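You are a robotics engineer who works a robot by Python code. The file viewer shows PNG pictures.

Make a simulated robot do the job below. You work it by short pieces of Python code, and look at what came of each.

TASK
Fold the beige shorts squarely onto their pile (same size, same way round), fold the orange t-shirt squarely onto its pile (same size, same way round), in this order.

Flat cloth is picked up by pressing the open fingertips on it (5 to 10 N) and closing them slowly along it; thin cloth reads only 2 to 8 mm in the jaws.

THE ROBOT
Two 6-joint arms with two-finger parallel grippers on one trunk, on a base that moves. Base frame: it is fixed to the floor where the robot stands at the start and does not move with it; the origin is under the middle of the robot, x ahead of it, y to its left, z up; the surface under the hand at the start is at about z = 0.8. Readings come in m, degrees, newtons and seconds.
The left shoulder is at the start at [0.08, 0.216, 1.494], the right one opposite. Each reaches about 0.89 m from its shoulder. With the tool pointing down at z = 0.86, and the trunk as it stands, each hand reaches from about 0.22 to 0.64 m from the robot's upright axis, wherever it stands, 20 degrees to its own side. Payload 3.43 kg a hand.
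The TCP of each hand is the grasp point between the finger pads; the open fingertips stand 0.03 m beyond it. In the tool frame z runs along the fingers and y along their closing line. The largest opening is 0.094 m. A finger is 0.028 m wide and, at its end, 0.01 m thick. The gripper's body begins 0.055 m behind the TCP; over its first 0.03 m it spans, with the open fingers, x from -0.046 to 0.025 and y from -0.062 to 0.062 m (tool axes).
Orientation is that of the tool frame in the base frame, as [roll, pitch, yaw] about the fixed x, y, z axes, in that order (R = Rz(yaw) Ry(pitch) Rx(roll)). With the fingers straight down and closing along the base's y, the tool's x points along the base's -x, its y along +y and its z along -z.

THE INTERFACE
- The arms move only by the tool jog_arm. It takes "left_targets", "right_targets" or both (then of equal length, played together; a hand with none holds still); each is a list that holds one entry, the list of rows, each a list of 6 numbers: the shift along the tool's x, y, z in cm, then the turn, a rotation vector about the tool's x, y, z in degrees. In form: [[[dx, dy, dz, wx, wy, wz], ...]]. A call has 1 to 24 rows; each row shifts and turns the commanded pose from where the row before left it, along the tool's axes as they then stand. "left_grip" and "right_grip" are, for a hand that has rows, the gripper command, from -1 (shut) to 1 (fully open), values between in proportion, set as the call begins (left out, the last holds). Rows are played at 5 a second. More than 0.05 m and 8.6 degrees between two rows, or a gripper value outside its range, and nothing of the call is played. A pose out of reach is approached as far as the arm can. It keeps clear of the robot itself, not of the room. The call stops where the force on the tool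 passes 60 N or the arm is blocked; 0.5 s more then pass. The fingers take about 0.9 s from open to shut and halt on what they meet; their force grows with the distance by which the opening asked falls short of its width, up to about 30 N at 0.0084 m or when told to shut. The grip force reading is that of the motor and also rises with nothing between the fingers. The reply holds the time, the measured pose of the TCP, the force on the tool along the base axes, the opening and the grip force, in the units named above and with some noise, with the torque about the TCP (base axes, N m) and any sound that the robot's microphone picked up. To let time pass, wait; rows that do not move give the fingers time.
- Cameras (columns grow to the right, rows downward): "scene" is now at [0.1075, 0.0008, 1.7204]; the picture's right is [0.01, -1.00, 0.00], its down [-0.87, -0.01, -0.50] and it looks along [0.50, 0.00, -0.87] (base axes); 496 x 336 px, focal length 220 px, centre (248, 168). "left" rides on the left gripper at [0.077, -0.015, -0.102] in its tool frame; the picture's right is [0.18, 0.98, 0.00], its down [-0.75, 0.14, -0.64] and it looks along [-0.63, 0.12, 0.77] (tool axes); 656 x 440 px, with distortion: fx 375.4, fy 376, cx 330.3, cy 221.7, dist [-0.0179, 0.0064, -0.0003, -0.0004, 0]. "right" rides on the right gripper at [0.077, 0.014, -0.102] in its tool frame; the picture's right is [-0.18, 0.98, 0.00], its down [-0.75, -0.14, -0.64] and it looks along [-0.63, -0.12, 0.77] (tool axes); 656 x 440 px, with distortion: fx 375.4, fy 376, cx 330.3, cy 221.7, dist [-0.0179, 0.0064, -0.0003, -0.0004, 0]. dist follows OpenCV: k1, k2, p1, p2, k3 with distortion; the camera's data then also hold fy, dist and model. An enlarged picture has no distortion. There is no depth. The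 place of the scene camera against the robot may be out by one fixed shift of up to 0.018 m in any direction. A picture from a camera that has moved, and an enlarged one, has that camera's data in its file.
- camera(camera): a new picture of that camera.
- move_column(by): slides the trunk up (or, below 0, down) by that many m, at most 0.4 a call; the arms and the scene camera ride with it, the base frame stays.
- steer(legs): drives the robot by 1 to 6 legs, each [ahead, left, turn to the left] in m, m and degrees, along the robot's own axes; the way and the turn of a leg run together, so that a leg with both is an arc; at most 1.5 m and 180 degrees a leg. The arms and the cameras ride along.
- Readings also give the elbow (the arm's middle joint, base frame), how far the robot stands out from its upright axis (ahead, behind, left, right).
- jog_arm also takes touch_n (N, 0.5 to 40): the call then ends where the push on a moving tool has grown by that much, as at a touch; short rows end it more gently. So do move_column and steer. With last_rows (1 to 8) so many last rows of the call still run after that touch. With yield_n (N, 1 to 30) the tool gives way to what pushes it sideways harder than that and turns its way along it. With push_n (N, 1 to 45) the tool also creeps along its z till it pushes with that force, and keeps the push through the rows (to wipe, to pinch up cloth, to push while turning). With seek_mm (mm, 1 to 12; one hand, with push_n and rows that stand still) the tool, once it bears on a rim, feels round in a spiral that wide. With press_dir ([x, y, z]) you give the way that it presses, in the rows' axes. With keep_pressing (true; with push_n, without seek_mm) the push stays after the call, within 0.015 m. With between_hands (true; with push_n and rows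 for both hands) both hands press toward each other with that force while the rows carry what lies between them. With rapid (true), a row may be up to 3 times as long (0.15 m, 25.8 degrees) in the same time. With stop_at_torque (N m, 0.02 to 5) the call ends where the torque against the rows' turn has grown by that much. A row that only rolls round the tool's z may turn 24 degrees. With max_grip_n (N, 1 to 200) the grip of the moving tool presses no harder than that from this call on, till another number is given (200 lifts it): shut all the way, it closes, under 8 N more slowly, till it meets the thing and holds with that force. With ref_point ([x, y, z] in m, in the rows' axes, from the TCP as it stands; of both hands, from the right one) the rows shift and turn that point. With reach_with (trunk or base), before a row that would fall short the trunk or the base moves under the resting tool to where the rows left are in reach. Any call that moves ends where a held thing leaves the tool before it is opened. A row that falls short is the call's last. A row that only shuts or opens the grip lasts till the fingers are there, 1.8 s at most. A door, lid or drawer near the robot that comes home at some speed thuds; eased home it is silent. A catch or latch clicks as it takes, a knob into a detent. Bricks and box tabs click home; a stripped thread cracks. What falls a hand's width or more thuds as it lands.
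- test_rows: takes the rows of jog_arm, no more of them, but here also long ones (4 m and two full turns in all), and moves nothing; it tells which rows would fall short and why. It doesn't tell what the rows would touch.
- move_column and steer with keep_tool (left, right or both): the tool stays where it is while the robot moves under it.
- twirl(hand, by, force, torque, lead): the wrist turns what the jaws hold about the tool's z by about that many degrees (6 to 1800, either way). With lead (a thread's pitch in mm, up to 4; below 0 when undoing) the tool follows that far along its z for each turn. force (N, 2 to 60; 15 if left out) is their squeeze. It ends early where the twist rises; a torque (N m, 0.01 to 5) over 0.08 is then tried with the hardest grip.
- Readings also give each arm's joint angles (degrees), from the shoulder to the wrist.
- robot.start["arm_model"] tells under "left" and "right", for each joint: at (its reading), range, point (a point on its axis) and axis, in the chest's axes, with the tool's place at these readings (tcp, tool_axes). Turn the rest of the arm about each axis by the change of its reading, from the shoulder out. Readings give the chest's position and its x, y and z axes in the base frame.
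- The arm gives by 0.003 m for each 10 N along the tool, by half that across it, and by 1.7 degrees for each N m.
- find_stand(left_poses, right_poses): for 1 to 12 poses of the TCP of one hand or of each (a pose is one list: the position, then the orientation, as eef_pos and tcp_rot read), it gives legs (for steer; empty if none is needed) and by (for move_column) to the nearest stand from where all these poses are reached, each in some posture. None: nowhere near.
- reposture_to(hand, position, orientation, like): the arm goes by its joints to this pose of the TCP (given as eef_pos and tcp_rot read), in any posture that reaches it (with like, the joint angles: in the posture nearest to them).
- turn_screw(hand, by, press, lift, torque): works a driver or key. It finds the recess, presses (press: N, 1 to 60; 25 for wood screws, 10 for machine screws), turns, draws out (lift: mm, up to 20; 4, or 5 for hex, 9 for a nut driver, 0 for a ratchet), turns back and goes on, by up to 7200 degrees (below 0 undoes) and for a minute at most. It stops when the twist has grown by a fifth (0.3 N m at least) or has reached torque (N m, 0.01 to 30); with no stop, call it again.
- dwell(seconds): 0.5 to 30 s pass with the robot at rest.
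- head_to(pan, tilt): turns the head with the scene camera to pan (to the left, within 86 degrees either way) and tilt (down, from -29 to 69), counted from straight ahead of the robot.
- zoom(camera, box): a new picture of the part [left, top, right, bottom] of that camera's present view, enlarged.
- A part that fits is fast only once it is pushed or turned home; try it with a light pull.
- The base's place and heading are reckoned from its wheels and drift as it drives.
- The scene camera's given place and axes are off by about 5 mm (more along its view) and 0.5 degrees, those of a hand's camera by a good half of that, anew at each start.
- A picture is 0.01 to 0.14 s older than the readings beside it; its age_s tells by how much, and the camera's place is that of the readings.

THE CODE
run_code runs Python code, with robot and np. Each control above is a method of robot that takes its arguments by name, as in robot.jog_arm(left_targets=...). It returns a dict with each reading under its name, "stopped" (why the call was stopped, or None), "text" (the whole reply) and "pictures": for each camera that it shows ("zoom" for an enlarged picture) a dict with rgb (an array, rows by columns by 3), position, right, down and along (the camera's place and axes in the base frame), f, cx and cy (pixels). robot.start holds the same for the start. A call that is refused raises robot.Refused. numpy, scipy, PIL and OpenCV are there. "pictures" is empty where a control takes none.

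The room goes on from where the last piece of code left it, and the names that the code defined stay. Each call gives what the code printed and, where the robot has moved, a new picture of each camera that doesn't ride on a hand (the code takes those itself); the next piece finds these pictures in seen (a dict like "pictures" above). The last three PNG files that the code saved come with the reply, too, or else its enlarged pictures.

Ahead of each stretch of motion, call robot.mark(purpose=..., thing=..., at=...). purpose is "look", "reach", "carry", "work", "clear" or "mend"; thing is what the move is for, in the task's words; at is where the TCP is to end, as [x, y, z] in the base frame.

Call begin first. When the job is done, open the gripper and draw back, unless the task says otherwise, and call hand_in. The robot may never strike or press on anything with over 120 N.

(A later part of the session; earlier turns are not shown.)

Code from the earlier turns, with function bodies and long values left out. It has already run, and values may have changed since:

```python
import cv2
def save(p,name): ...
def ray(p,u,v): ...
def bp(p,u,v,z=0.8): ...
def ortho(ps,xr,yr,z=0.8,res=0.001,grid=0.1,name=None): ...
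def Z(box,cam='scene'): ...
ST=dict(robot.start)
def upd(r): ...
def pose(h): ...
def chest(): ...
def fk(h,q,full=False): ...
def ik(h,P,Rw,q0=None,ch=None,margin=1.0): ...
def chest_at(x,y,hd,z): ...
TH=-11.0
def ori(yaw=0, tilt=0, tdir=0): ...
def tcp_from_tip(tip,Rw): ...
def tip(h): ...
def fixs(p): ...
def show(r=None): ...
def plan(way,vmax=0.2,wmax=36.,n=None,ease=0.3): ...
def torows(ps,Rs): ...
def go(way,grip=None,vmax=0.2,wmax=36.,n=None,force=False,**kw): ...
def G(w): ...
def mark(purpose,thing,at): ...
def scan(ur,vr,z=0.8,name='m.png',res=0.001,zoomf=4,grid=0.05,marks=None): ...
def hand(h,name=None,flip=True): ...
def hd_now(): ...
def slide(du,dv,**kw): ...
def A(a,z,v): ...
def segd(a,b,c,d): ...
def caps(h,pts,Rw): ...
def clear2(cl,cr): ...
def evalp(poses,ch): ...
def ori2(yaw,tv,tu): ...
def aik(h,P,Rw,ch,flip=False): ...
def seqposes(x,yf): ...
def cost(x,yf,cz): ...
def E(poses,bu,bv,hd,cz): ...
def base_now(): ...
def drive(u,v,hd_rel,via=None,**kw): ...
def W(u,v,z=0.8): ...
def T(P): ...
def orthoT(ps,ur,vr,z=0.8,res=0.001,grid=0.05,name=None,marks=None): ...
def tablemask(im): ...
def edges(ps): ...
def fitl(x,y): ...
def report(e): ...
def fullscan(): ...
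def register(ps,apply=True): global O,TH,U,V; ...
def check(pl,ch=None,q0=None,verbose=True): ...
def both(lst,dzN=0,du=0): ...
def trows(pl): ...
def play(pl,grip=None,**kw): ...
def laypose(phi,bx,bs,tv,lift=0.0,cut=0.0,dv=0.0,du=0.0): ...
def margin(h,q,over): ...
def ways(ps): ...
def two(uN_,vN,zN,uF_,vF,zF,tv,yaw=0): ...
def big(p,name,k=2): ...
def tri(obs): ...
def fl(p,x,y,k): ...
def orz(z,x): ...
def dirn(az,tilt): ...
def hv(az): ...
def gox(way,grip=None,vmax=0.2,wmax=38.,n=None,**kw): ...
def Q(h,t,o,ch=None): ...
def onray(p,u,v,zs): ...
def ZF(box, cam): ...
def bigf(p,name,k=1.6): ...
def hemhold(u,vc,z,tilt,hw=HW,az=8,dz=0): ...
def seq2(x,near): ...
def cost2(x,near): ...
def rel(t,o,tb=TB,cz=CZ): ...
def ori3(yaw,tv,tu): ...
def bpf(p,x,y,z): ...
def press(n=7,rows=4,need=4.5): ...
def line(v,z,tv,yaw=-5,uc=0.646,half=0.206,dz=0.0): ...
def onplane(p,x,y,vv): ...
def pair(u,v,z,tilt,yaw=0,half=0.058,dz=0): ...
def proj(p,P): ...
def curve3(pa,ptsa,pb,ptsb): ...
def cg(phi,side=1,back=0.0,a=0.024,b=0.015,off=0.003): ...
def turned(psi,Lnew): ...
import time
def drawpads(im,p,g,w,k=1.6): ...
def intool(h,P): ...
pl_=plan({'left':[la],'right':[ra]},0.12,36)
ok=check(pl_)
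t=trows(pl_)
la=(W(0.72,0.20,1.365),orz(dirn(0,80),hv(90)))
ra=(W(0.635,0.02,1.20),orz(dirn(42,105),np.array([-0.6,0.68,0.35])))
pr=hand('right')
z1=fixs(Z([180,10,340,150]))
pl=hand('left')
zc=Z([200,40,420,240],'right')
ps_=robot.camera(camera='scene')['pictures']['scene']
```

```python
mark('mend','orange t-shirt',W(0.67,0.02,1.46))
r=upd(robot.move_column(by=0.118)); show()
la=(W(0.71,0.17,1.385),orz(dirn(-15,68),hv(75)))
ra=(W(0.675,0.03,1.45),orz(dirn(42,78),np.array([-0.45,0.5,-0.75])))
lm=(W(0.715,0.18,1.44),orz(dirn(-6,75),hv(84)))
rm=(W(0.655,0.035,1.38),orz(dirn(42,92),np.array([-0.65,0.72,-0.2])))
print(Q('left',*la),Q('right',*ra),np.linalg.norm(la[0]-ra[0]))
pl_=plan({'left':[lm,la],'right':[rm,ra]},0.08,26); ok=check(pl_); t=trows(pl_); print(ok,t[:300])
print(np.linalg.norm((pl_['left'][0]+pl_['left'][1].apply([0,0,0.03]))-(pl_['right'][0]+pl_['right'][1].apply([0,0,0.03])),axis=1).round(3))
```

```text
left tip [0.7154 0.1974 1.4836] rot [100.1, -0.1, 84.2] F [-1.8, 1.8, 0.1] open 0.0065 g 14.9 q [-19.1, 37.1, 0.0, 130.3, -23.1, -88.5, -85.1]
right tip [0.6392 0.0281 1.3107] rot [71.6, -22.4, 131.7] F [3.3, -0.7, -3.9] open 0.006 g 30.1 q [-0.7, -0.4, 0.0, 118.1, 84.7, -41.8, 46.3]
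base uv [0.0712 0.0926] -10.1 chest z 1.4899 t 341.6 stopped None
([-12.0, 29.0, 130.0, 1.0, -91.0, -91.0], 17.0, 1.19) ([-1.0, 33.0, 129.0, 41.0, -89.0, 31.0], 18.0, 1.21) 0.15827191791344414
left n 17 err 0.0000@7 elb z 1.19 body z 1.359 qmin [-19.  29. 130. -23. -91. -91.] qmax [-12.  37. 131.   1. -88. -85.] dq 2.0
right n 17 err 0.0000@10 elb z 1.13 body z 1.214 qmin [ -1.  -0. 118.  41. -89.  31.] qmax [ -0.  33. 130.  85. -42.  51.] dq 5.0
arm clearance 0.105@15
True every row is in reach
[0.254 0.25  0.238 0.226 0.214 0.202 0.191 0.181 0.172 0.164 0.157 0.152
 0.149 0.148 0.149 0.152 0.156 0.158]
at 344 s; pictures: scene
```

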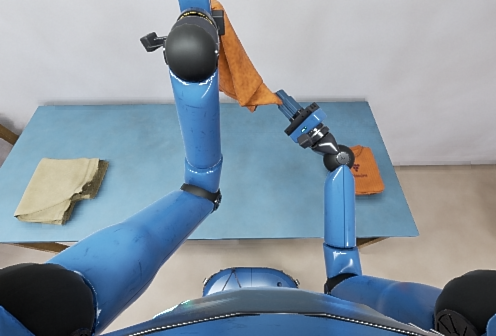

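```python
play(pl_); show()
pr=hand('right'); bigf(pr,'r.png',1.6)
pl=hand('left'); big(pl,'l.png',1.6)
```

```text
left tip [0.7103 0.1702 1.3859] rot [111.7, -0.1, 66.3] F [-2.4, 0.8, 1.1] open 0.0065 g 14.4 q [-12.1, 28.8, 0.0, 130.2, 1.3, -90.6, -90.6]
right tip [0.6753 0.03   1.45  ] rot [107.7, 46.0, 136.1] F [2.1, -0.8, 0.2] open 0.006 g 29.3 q [-1.2, 33.5, 0.0, 129.0, 41.0, -89.1, 31.0]
base uv [0.0712 0.0926] -10.1 chest z 1.4899 t 350.8 stopped None
at 353 s; pictures: scene, r.png, l.png
```

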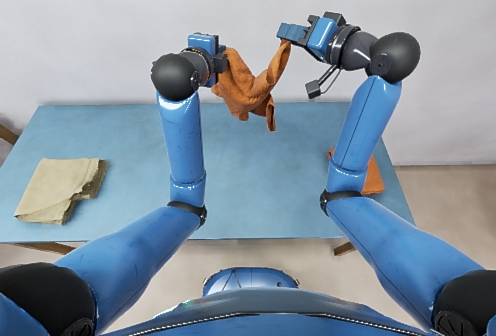

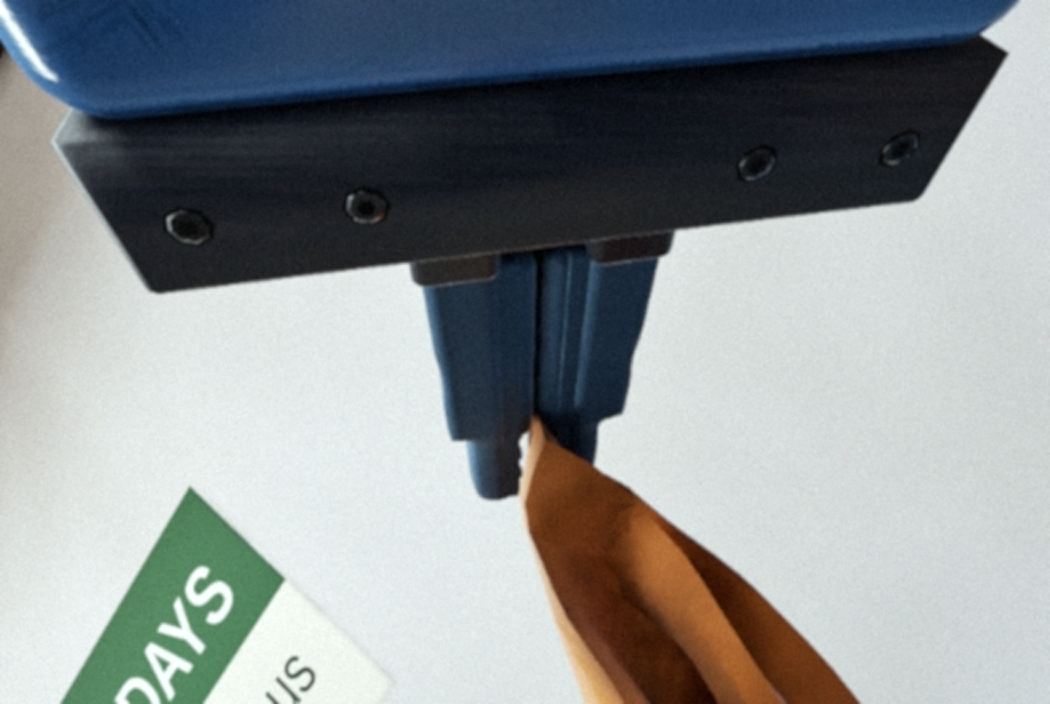

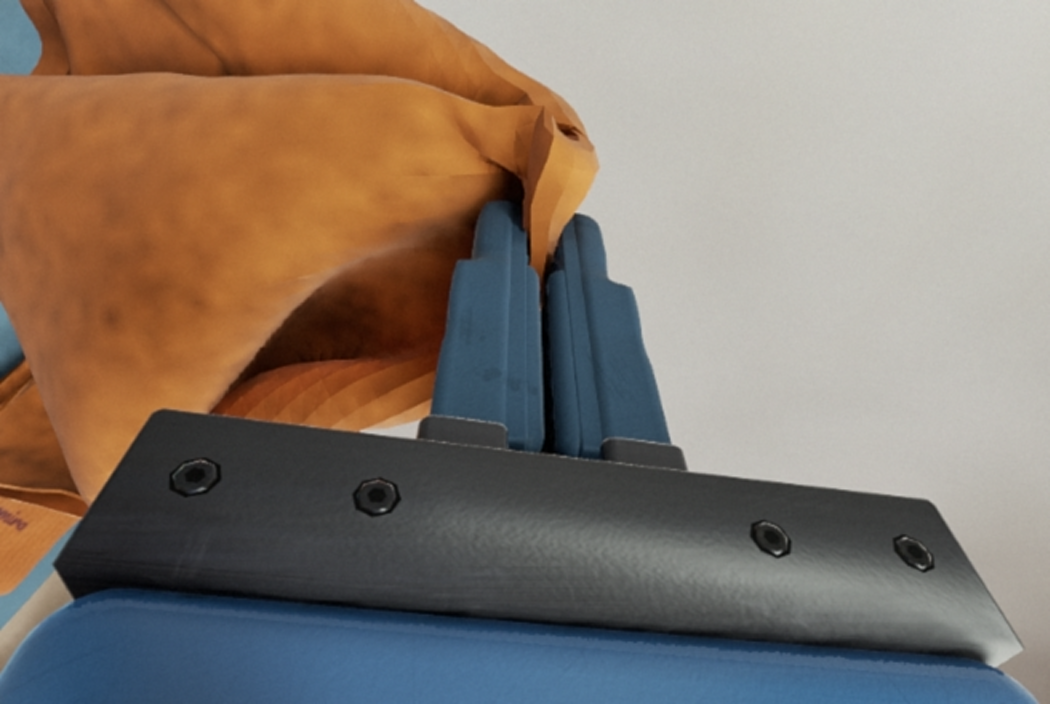

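```python
l1=(W(0.695,0.185,1.335),orz(dirn(-20,62),hv(70)))
l2=(W(0.64,0.225,1.23),orz(dirn(-38,72),np.array([0.45,0.55,-0.7])))
l3=(W(0.60,0.215,1.15),orz(dirn(-50,86),[0,0,-1]))
r1=(W(0.677,0.03,1.452),orz(dirn(42,75),np.array([-0.2,0.2,-0.95])))
r2=(W(0.68,0.03,1.455),orz(dirn(42,70),np.array([0.45,-0.5,-0.7])))
r3=(W(0.68,0.03,1.455),orz(dirn(42,66),hv(-48)))
print(Q('left',*l3),Q('right',*r3))
pl_=plan({'left':[l1,l2,l3],'right':[r1,r2,r3]},0.12,36); ok=check(pl_); t=trows(pl_); print(ok,t[:300])
```

```text
([18.0, -7.0, 111.0, 80.0, -68.0, -73.0], 35.8, 1.13) ([-3.0, 43.0, 125.0, 38.0, -104.0, -98.0], 10.7, 1.25)
left n 21 err 0.0000@1 elb z 1.13 body z 1.050 qmin [-12.  -7. 111.   1. -93. -94.] qmax [ 18.  29. 132.  80. -68. -73.] dq 5.0
right n 21 err 0.0000@3 elb z 1.21 body z 1.387 qmin [  -3.   33.  125.   38. -104.  -98.] qmax [ -1.  43. 129.  41. -89.  31.] dq 7.0
arm clearance 0.107@0
True every row is in reach
at 356 s; pictures: scene
```

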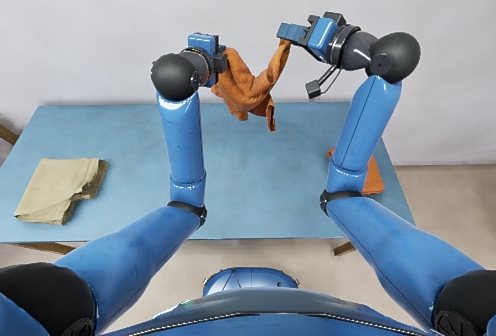

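```python
mark('mend','orange t-shirt',tcp_from_tip(*l3))
play(pl_,{'left':G(0.04)}); show(); time.sleep(2.0)
pl=hand('left'); bigf(pl,'l.png',1.6)
z1=fixs(Z([170,10,370,170])); big(z1,'z1.png',2)
```

```text
left tip [0.5991 0.2147 1.1501] rot [-176.0, 85.8, 125.4] F [-0.8, 1.7, 1.6] open 0.0405 g 0.0 q [17.5, -7.5, 0.0, 111.6, 79.5, -67.9, -72.6]
right tip [0.6805 0.0295 1.4545] rot [-113.9, 0.0, -56.8] F [0.6, 2.0, 1.3] open 0.0057 g 30.2 q [-2.6, 42.6, 0.0, 124.8, 38.0, -104.1, -98.5]
base uv [0.0712 0.0926] -10.1 chest z 1.4899 t 361.4 stopped None
at 365 s; pictures: scene, l.png, z1.png
```

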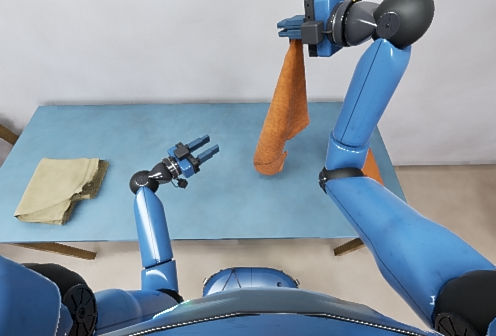

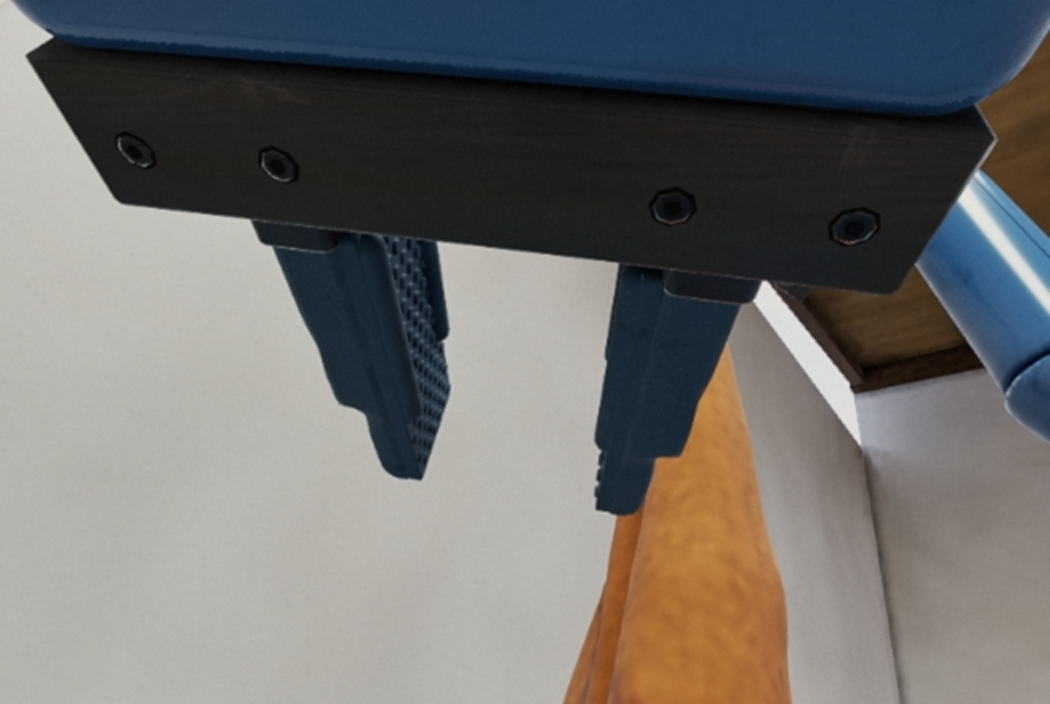

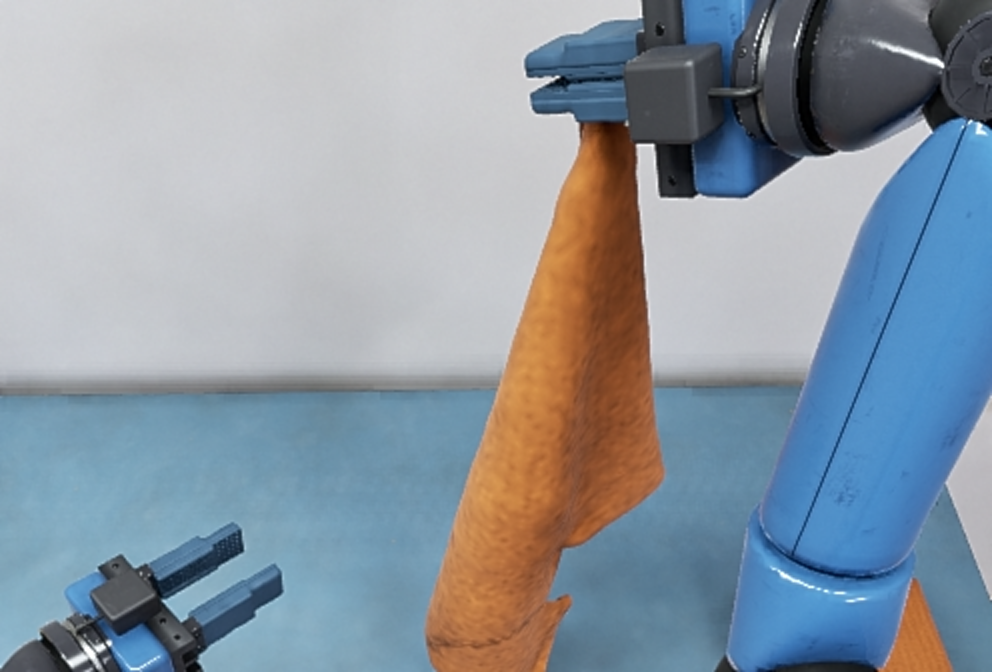

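```python
pr=hand('right'); big(pr,'r.png',1.6)
z1=fixs(Z([225,85,335,190])); big(z1,'z1.png',2)
z2=ZF([300,200,560,440],'left'); bigf(z2,'l.png',1.6)
```

```text
at 371 s; pictures: r.png, z1.png, l.png
```

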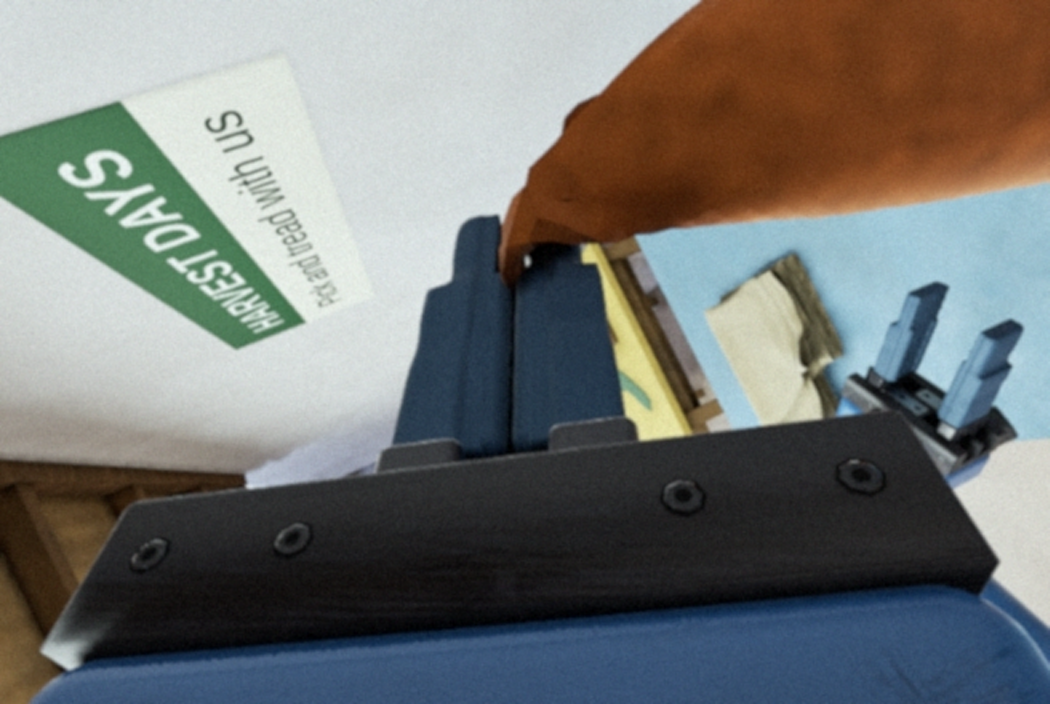

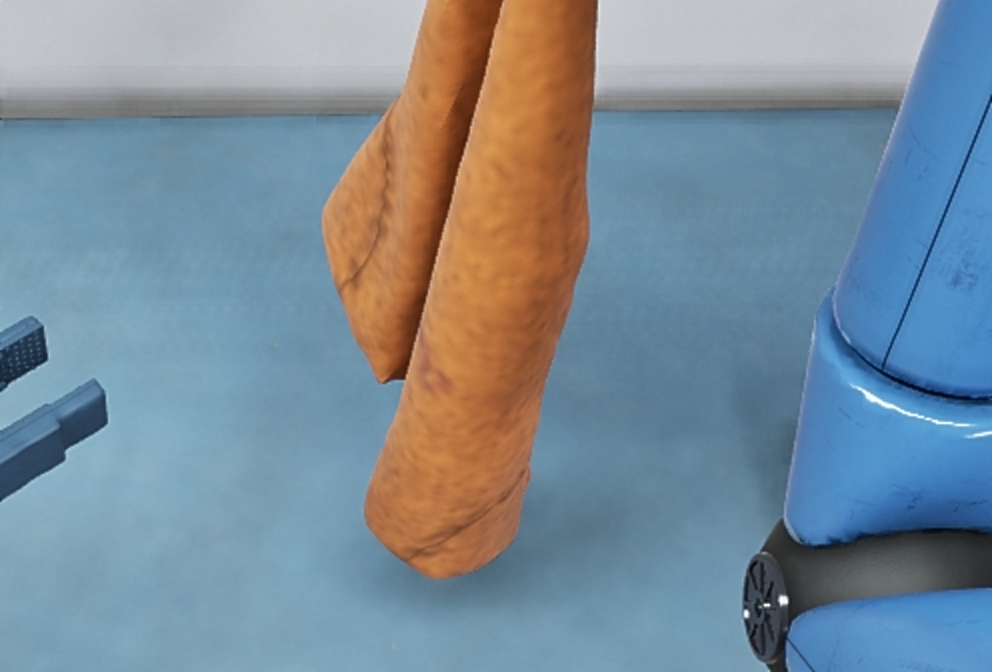

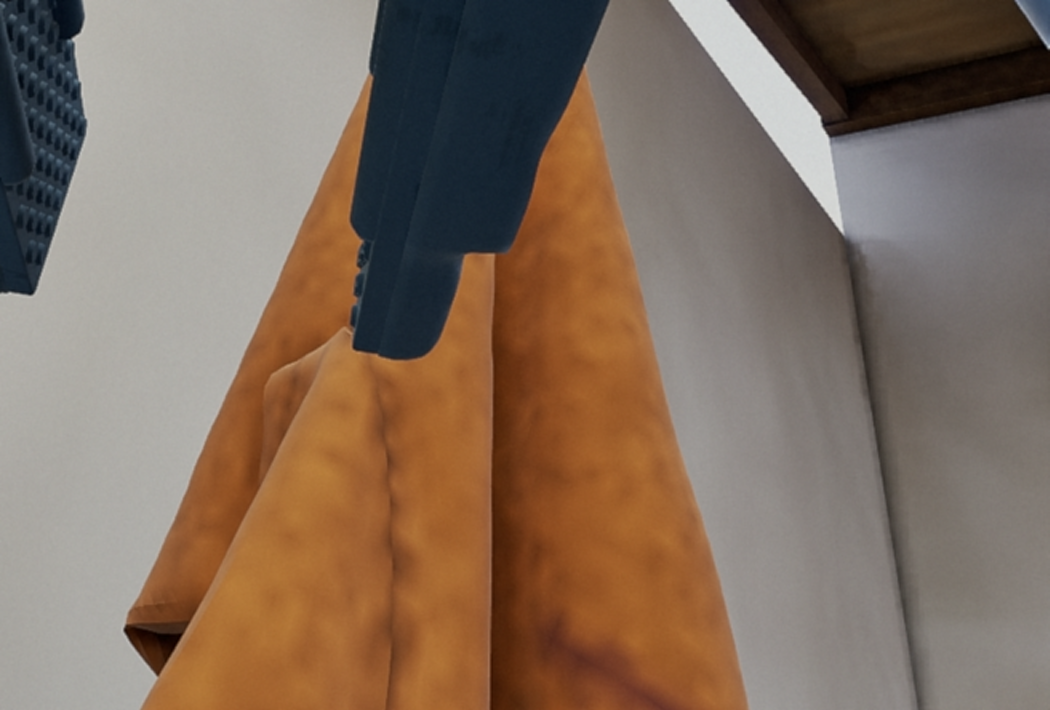

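```python
ims=[]
for i in range(4):
    time.sleep(1.2); z1=fixs(Z([200,20,380,190])); ims.append(z1['rgb'])
save(np.vstack([np.hstack(ims[:2]),np.hstack(ims[2:])]),'z1.png')
z2=ZF([300,200,560,440],'left'); bigf(z2,'l.png',1.6)
```

```text
at 380 s; pictures: z1.png, l.png
```

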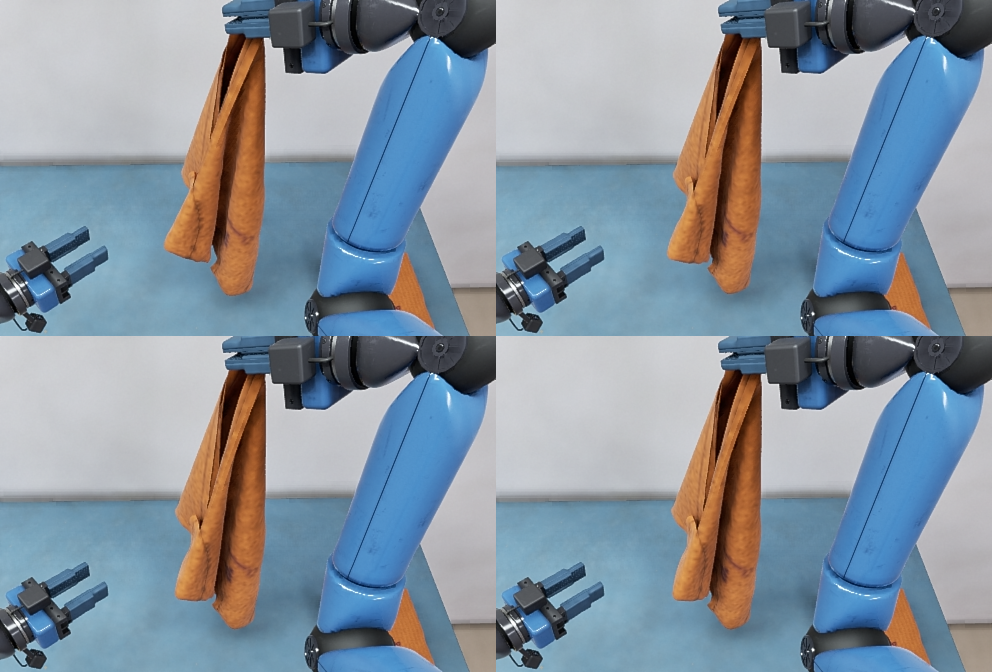

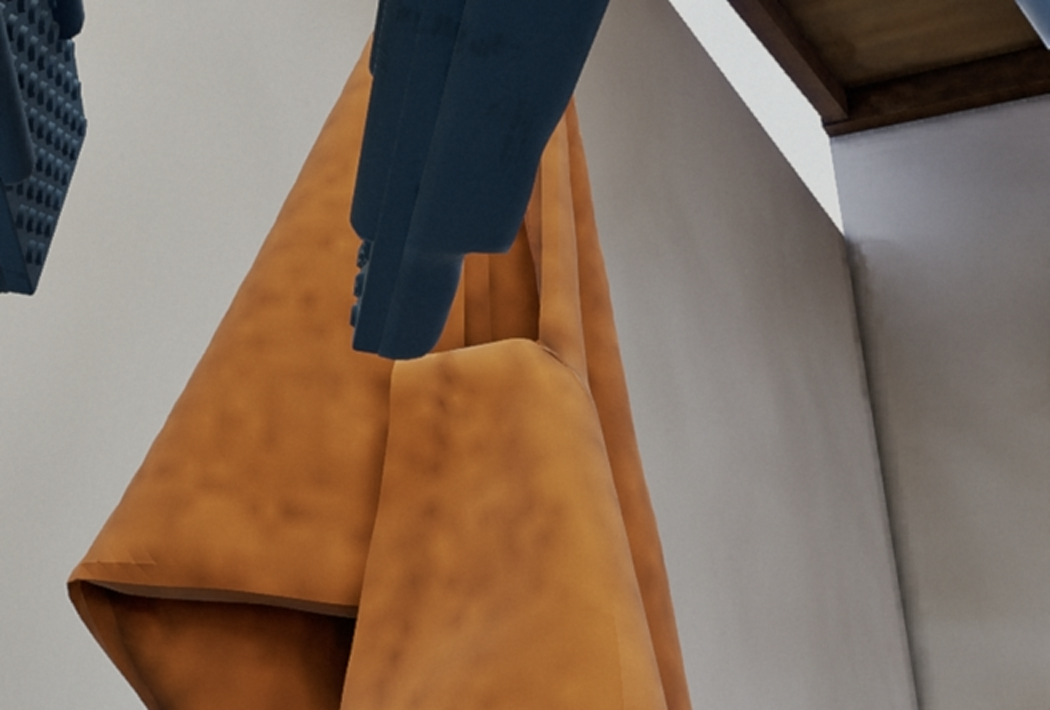

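```python
time.sleep(1.0)
z1=fixs(Z([235,80,315,150])); big(z1,'z1.png',2)
z3=fixs(Z([250,15,330,85])); big(z3,'z3.png',2)
pl=hand('left'); bigf(pl,'l.png',1.6)
```

```text
at 386 s; pictures: z1.png, z3.png, l.png
```

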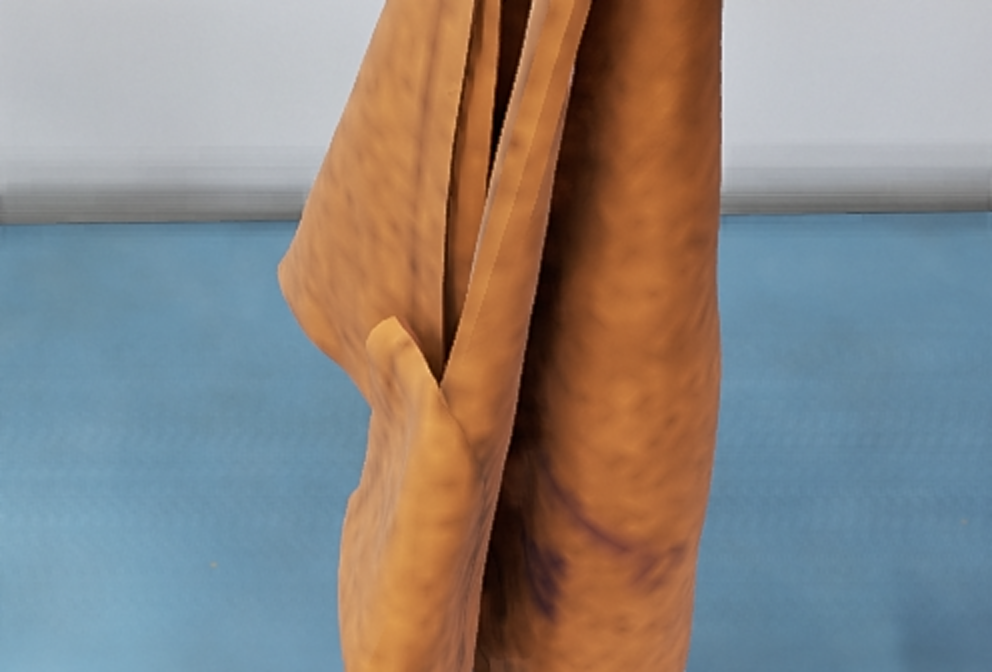

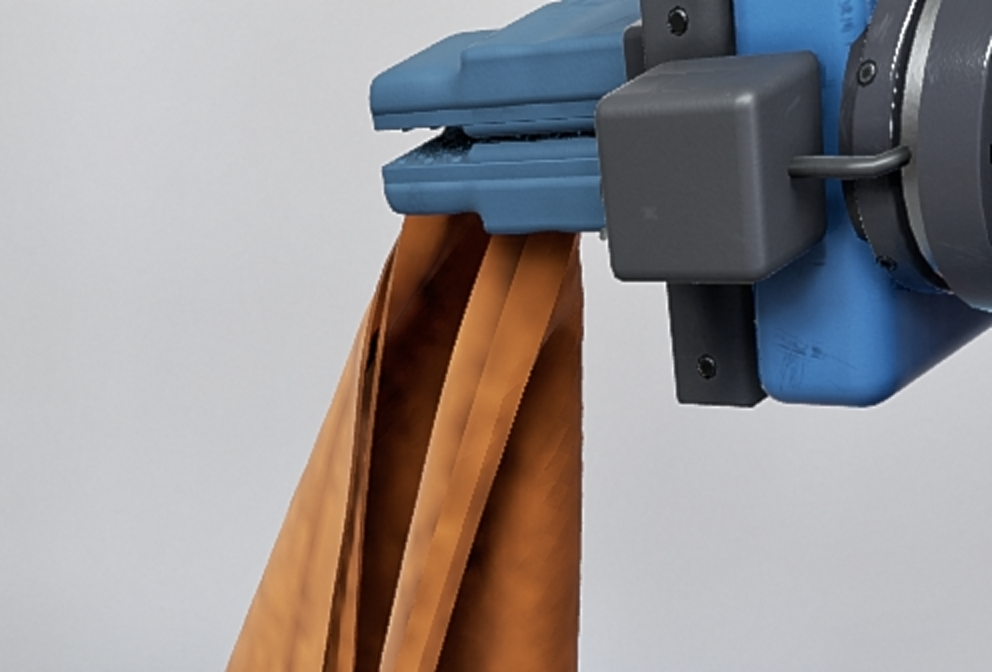

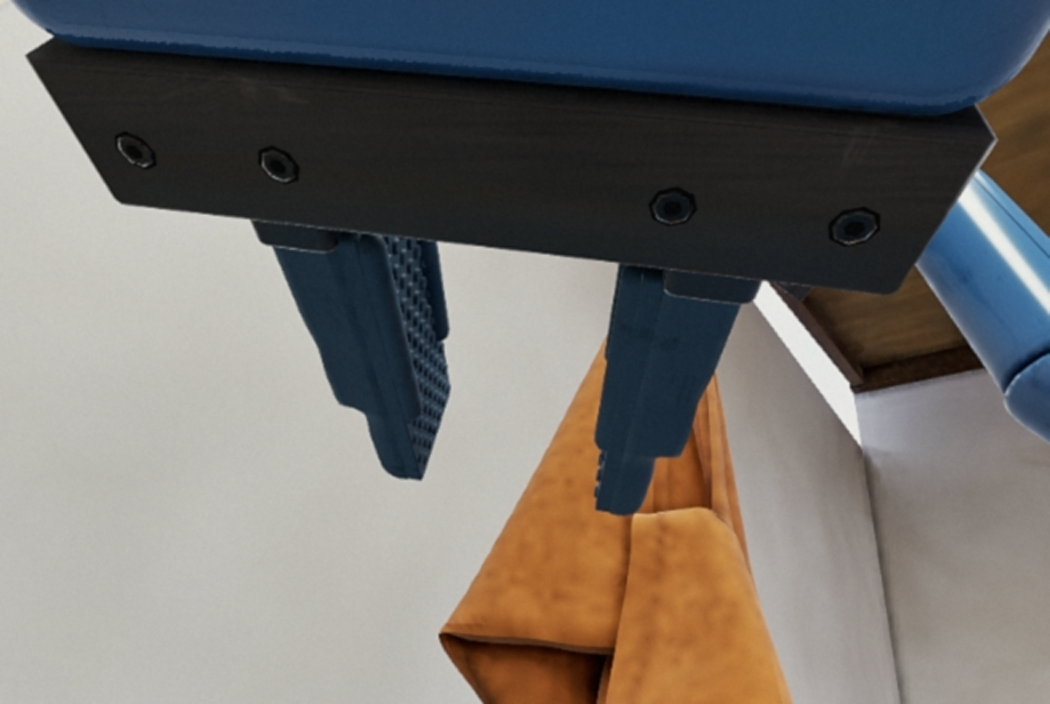

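```python
z1=fixs(Z([235,80,315,150])); big(z1,'z1.png',2)
z2=ZF([260,270,500,440],'left'); bigf(z2,'l.png',1.6)
z4=fixs(Z([235,120,315,180])); big(z4,'z4.png',2)
```

```text
at 391 s; pictures: z1.png, l.png, z4.png
```

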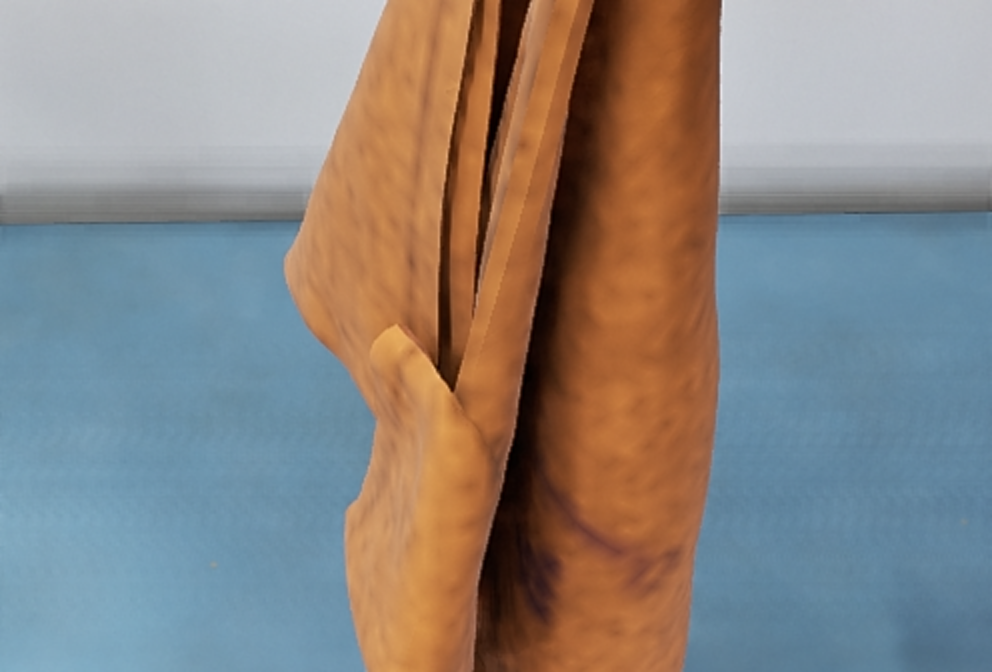

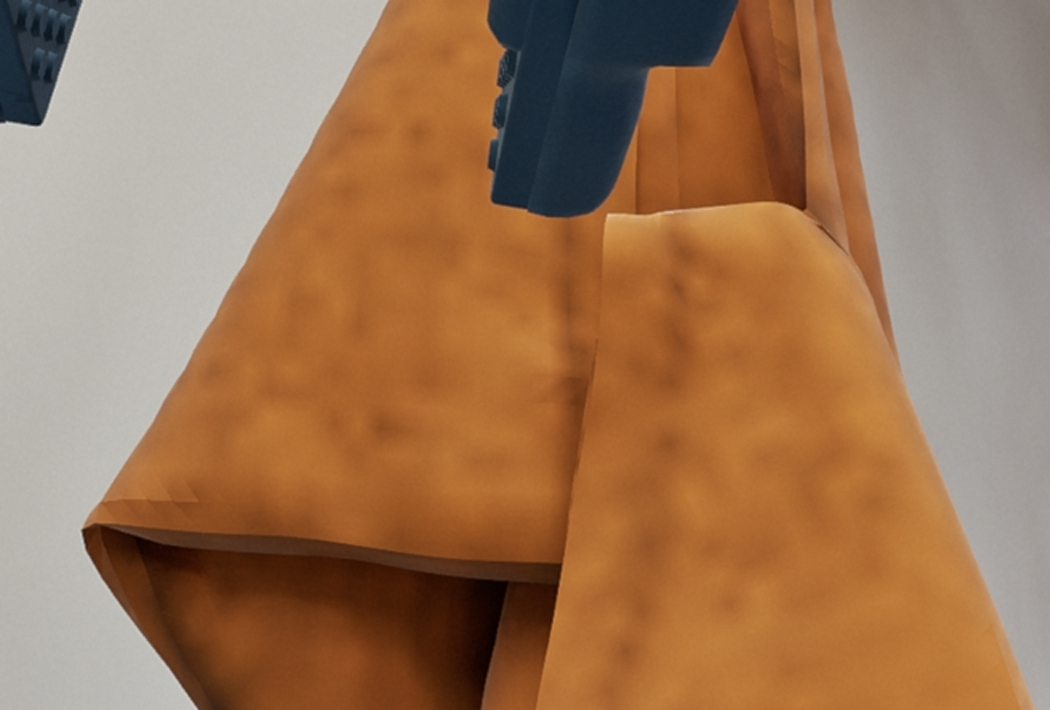

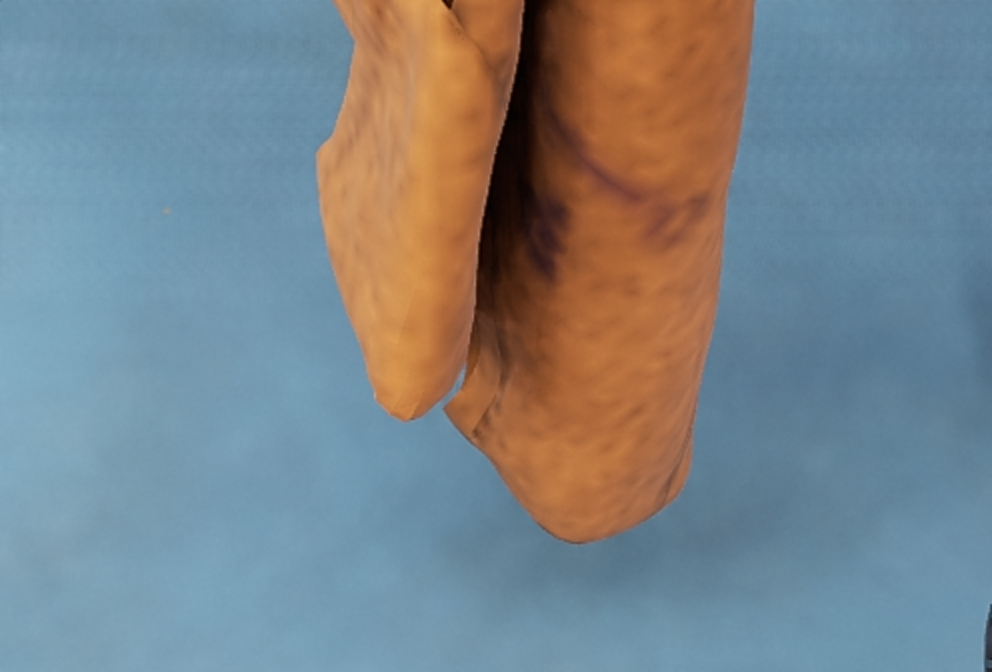

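```python
def t2(a,b,pa=None,pb=None):
    P,r_=tri([((pa or z1),a[0]/2,a[1]/2),fl(pb or z2,b[0],b[1],1.6)]); print(T(P).round(4),r_); return P
print('outer fold'); A_=t2((286,262),(83,532))
print('sleeve cuff top'); B_=t2((385,333),(606,215))
print('armpit'); D_=t2((490,445),(845,250))
print('hem front ply'); hp=curve3(z2,[fl(z2,637,130,1.6),fl(z2,637,205,1.6)],z1,[(z1,474/2,0),(z1,452/2,120/2),(z1,440/2,240/2),(z1,438/2,365/2)])
print('hem 2nd ply'); hq=curve3(z2,[fl(z2,676,80,1.6),fl(z2,680,200,1.6)],z1,[(z1,500/2,0),(z1,485/2,150/2),(z1,476/2,300/2),(z1,465/2,365/2)])
print('side seam'); sp=curve3(z1,[(z1,310/2,325/2),(z1,345/2,365/2),(z1,374/2,415/2)],z2,[fl(z2,100,525,1.6),fl(z2,200,548,1.6),fl(z2,350,560,1.6),fl(z2,450,577,1.6),fl(z2,560,583,1.6),fl(z2,700,590,1.6)])
print('sleeve top edge'); se=curve3(z1,[(z1,398/2,325/2),(z1,425/2,352/2),(z1,455/2,392/2)],z2,[fl(z2,606,215,1.6),fl(z2,770,202,1.6),fl(z2,810,215,1.6),fl(z2,850,255,1.6)])
print(T(z2['position']))
```

```text
outer fold
[0.7669 0.0826 1.1338] [0.0009, 0.0009]
sleeve cuff top
[0.6663 0.0546 1.2023] [0.0013, 0.0013]
armpit
[0.6259 0.0254 1.2001] [0.006, 0.006]
hem front ply
[0.6725 0.0378 1.2301] 0.0
[0.6718 0.0367 1.2132] 0.0001
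hem 2nd ply
[0.6702 0.0267 1.2469] 0.0001
[0.6683 0.0254 1.2186] 0.0002
side seam
[0.7339 0.0741 1.1341] 0.0001
[0.7124 0.0621 1.136 ] 0.0001
[0.6882 0.0526 1.1362] 0.0
sleeve top edge
[0.6652 0.0497 1.2056] 0.0001
[0.651  0.0422 1.2084] 0.0001
[0.6343 0.0336 1.2081] 0.0
[0.49957025 0.30962539 1.0823    ]
at 391 s; pictures: none, as the robot has not moved
```

```python
print('cuff'); cf=curve3(z2,[fl(z2,595,360,1.6),fl(z2,575,470,1.6),fl(z2,560,580,1.6),fl(z2,538,705,1.6)],z1,[(z1,372/2,345/2),(z1,370/2,380/2),(z1,376/2,430/2),(z1,368/2,470/2),(z1,358/2,502/2),(z1,345/2,515/2)])
for nm,(x,y) in {'sleeve corner':(316,155),'shoulder':(405,420)}.items():
    d=ray(z4,x/2,y/2); print(nm,[T(z4['position']+d*(zz-z4['position'][2])/d[2]).round(3).tolist() for zz in (1.10,1.07,1.04,1.01)])
RT=tip('right').copy(); RR=pose('right')[1]
def lg(t,az,tilt,back=0,side=1):
    z=dirn(az,tilt); return W(*(np.array(t)-back*z)),orz(z,hv(az+90*side))
for du,dz in [(0,0),(0.05,0),(0.05,-0.06),(0.08,-0.06),(0.0,-0.12),(0.05,-0.12),(0.1,-0.1)]:
    b=W(0.071+du,0.093); ch2=chest_at(b[0],b[1],TH,1.49+dz)
    print(du,dz,'R',Q('right',RT,RR,ch2)[:2])
    for az,tl in [(-65,130),(-78,130)]:
        print('     ',az,tl,Q('left',*lg((0.70,0.04,1.16),az,tl),ch2)[:2],Q('left',*lg((0.70,0.04,1.16),az,tl,0.08),ch2)[:2])
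```

```text
cuff
[0.6662 0.0567 1.1739] 0.0
[0.6704 0.0542 1.155 ] 0.0001
[0.6717 0.0541 1.1364] 0.0001
[0.6727 0.056  1.1164] 0.0
sleeve corner [[0.671, 0.063, 1.1], [0.695, 0.061, 1.07], [0.719, 0.059, 1.04], [0.743, 0.057, 1.01]]
shoulder [[0.571, 0.041, 1.1], [0.59, 0.037, 1.07], [0.609, 0.034, 1.04], [0.628, 0.031, 1.01]]
0 0 R ([-1.0, 42.0, 126.0, 38.0, -105.0, -98.0], 10.1)
      -65 130 ([-13.0, 37.0, 18.0, 143.0, -89.0, 130.0], -1.9) ([-6.0, 34.0, 12.0, 139.0, -99.0, 129.0], -13.4)
      -78 130 ([-10.0, 41.0, 12.0, 134.0, -98.0, 139.0], -24.7) ([-4.0, 37.0, 12.0, 130.0, -105.0, 140.0], -46.8)
0.05 0 R ([-2.0, 40.0, 136.0, 39.0, -111.0, -93.0], 4.3)
      -65 130 ([-14.0, 19.0, 49.0, 142.0, -78.0, 138.0], 21.5) ([-7.0, 19.0, 39.0, 140.0, -90.0, 136.0], 18.6)
      -78 130 ([-11.0, 29.0, 33.0, 135.0, -92.0, 144.0], 12.7) ([-4.0, 34.0, 12.0, 130.0, -107.0, 137.0], -13.6)
0.05 -0.06 R ([-2.0, 51.0, 133.0, 42.0, -117.0, -87.0], -1.8)
      -65 130 ([-14.0, 14.0, 68.0, 140.0, -67.0, 147.0], 24.3) ([-7.0, 11.0, 63.0, 138.0, -78.0, 146.0], 25.6)
      -78 130 ([-11.0, 21.0, 58.0, 134.0, -80.0, 156.0], 15.7) ([-4.0, 22.0, 47.0, 133.0, -92.0, 154.0], 18.3)
0.08 -0.06 R ([-2.0, 51.0, 138.0, 43.0, -121.0, -83.0], -5.8)
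      -65 130 ([-15.0, 9.0, 75.0, 140.0, -65.0, 147.0], 24.4) ([-8.0, 6.0, 70.0, 138.0, -76.0, 147.0], 25.0)
      -78 130 ([-12.0, 16.0, 66.0, 134.0, -77.0, 158.0], 14.2) ([-4.0, 15.0, 57.0, 133.0, -89.0, 156.0], 16.0)
0.0 -0.12 R ([-1.0, 62.0, 119.0, 41.0, -114.0, -90.0], 0.6)
      -65 130 ([-13.0, 22.0, 68.0, 137.0, -62.0, 154.0], 18.4) ([-6.0, 17.0, 66.0, 136.0, -72.0, 153.0], 18.7)
      -78 130 ([-10.0, 29.0, 57.0, 133.0, -76.0, 162.0], 10.0) ([-4.0, 27.0, 50.0, 132.0, -87.0, 160.0], 12.0)
0.05 -0.12 R ([-2.0, 62.0, 128.0, 44.0, -121.0, -83.0], -6.0)
      -65 130 ([-14.0, 13.0, 81.0, 136.0, -58.0, 156.0], 16.5) ([-7.0, 8.0, 78.0, 136.0, -69.0, 155.0], 17.0)
      -78 130 ([-11.0, 19.0, 72.0, 132.0, -72.0, 165.0], 6.6) ([-4.0, 17.0, 66.0, 132.0, -82.0, 164.0], 8.0)
0.1 -0.1 R ([-2.0, 59.0, 138.0, 47.0, -127.0, -76.0], -11.5)
      -65 130 ([-16.0, 5.0, 87.0, 137.0, -58.0, 153.0], 19.1) ([-8.0, 0.0, 84.0, 137.0, -70.0, 153.0], 19.3)
      -78 130 ([-13.0, 11.0, 80.0, 132.0, -71.0, 164.0], 7.7) ([-5.0, 9.0, 74.0, 132.0, -83.0, 163.0], 8.8)
at 391 s; pictures: none, as the robot has not moved
```

```python
Tc=np.array([0.700,0.040,1.162]); AZ=-67; TL=133
mark('mend','orange t-shirt',tcp_from_tip(*lg(Tc,AZ,TL,0,-1)))
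slide(0.05,0,keep_tool='right'); show()
pg=lg(Tc,AZ,TL,0.075,-1); print(Q('left',*pg),Q('left',*lg(Tc,AZ,TL,0,-1)))
pl_=plan({'left':[pg]},0.14,38); ok=check(pl_); t=trows(pl_); print(ok,t[:300])
ps,Rs=pl_['left']
for p_,R_ in list(zip(ps,Rs))[::3]: print(T(p_+R_.apply([0,0,0.03])).round(3),T(p_+R_.apply([0.09,0,-0.10])).round(3))
```

```text
left tip [0.6491 0.2152 1.1502] rot [-176.9, 85.7, 124.5] F [-0.7, 0.0, 0.7] open 0.0405 g 0.0 q [17.5, -7.4, 0.0, 111.6, 79.4, -68.0, -72.6]
right tip [0.6806 0.0297 1.4548] rot [-113.9, 0.0, -56.7] F [1.6, 0.6, -0.7] open 0.0057 g 30.0 q [-2.7, 40.3, 0.0, 134.6, 39.4, -109.9, -93.6]
base uv [0.1163 0.0954] -10.3 chest z 1.4899 t 393.7 stopped None
([-7.0, 25.0, 26.0, 141.0, -97.0, -48.0], 6.2, 1.18) ([-13.0, 22.0, 43.0, 144.0, -83.0, -43.0], 19.8, 1.17)
left n 16 err 0.0000@15 elb z 1.13 body z 1.008 qmin [ -7.  -7.  26.  79. -97. -73.] qmax [ 18.  25. 112. 141. -68. -48.] dq 10.0
arm clearance 0.254@16
True every row is in reach
[0.649 0.215 1.15 ] [0.561 0.319 1.07 ]
[0.654 0.196 1.144] [0.565 0.292 1.056]
[0.66  0.17  1.136] [0.567 0.255 1.04 ]
[0.666 0.144 1.128] [0.565 0.217 1.029]
[0.672 0.118 1.12 ] [0.563 0.18  1.023]
[0.678 0.093 1.112] [0.559 0.146 1.022]
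at 395 s; pictures: scene
```

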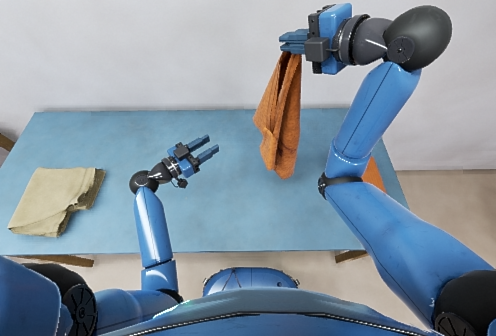

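```python
play(pl_); show(); time.sleep(1.0)
pl=hand('left'); im=cv2.resize(pl['rgb'],None,fx=1.6,fy=1.6,interpolation=cv2.INTER_CUBIC)
drawpads(im,pl,lg(Tc,AZ,TL,0,-1),0.04)
for P in sp+cf+hp+[A_]:
    a=np.array(proj(pl,P))*1.6; cv2.circle(im,(int(a[0]),int(a[1])),3,(255,255,0),-1)
save(im,'l.png')
z1=fixs(Z([225,90,315,165])); big(z1,'z1.png',2)
```

```text
left tip [0.6777 0.0905 1.1114] rot [-46.9, 0.0, -165.8] F [0.1, 3.2, 1.0] open 0.0405 g 0.1 q [-7.0, 24.7, 0.0, 27.2, 141.1, -97.0, -47.4]
right tip [0.68   0.0295 1.455 ] rot [-113.9, 0.0, -56.7] F [1.3, 0.2, -2.7] open 0.0057 g 30.1 q [-2.8, 40.3, 0.0, 134.6, 39.3, -109.9, -93.6]
base uv [0.1163 0.0954] -10.3 chest z 1.4899 t 401.8 stopped None
at 405 s; pictures: scene, l.png, z1.png
```

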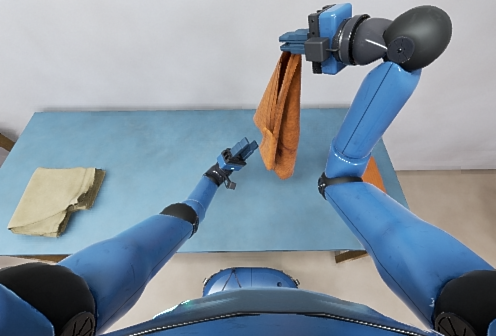

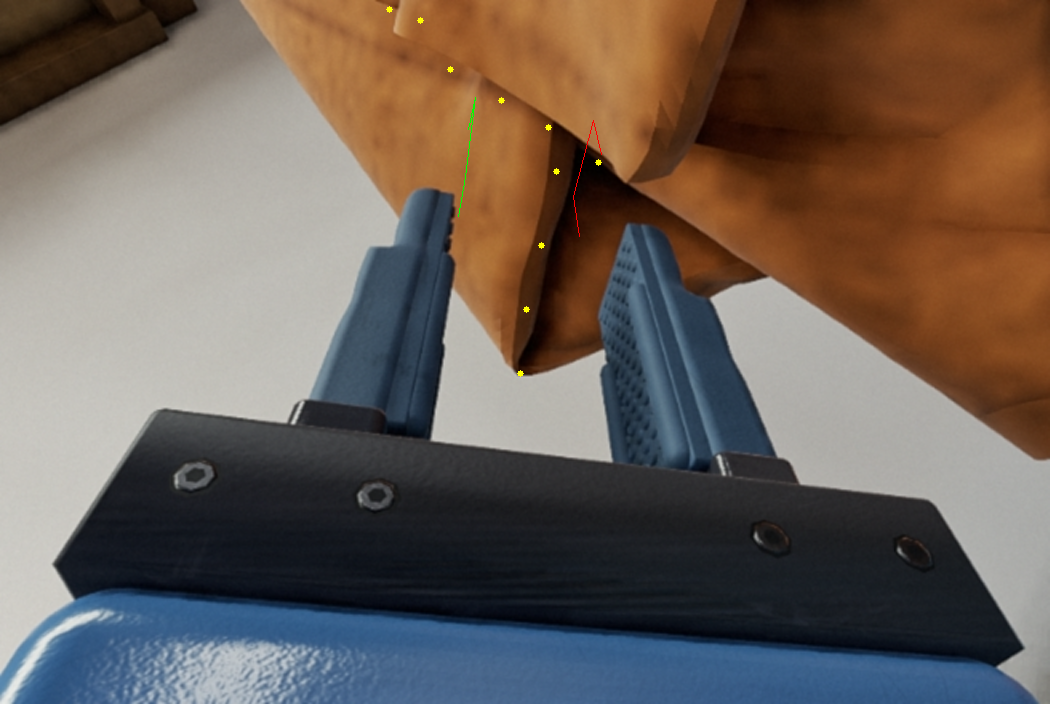

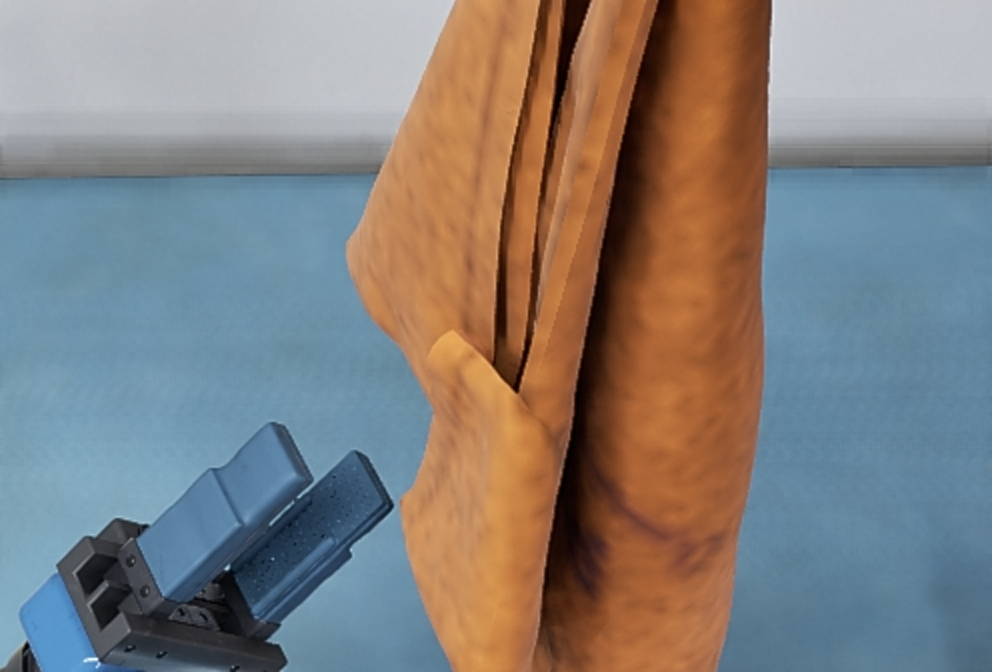

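```python
Tc=np.array([0.699,0.038,1.160])
gox({'left':[lg(Tc,AZ,TL,0,-1)]},{'left':G(0.046)},vmax=0.08); 
pl=hand('left'); big(pl,'l.png',1.6)
z1=fixs(Z([225,90,315,165])); big(z1,'z1.png',2)
```

```text
left n 7 err 0.0000@2 elb z 1.17 body z 1.008 qmin [-13.  22.  26. 141. -97. -48.] qmax [ -7.  25.  42. 144. -84. -44.] dq 4.0
arm clearance 0.217@7
at 412 s; pictures: scene, l.png, z1.png
```

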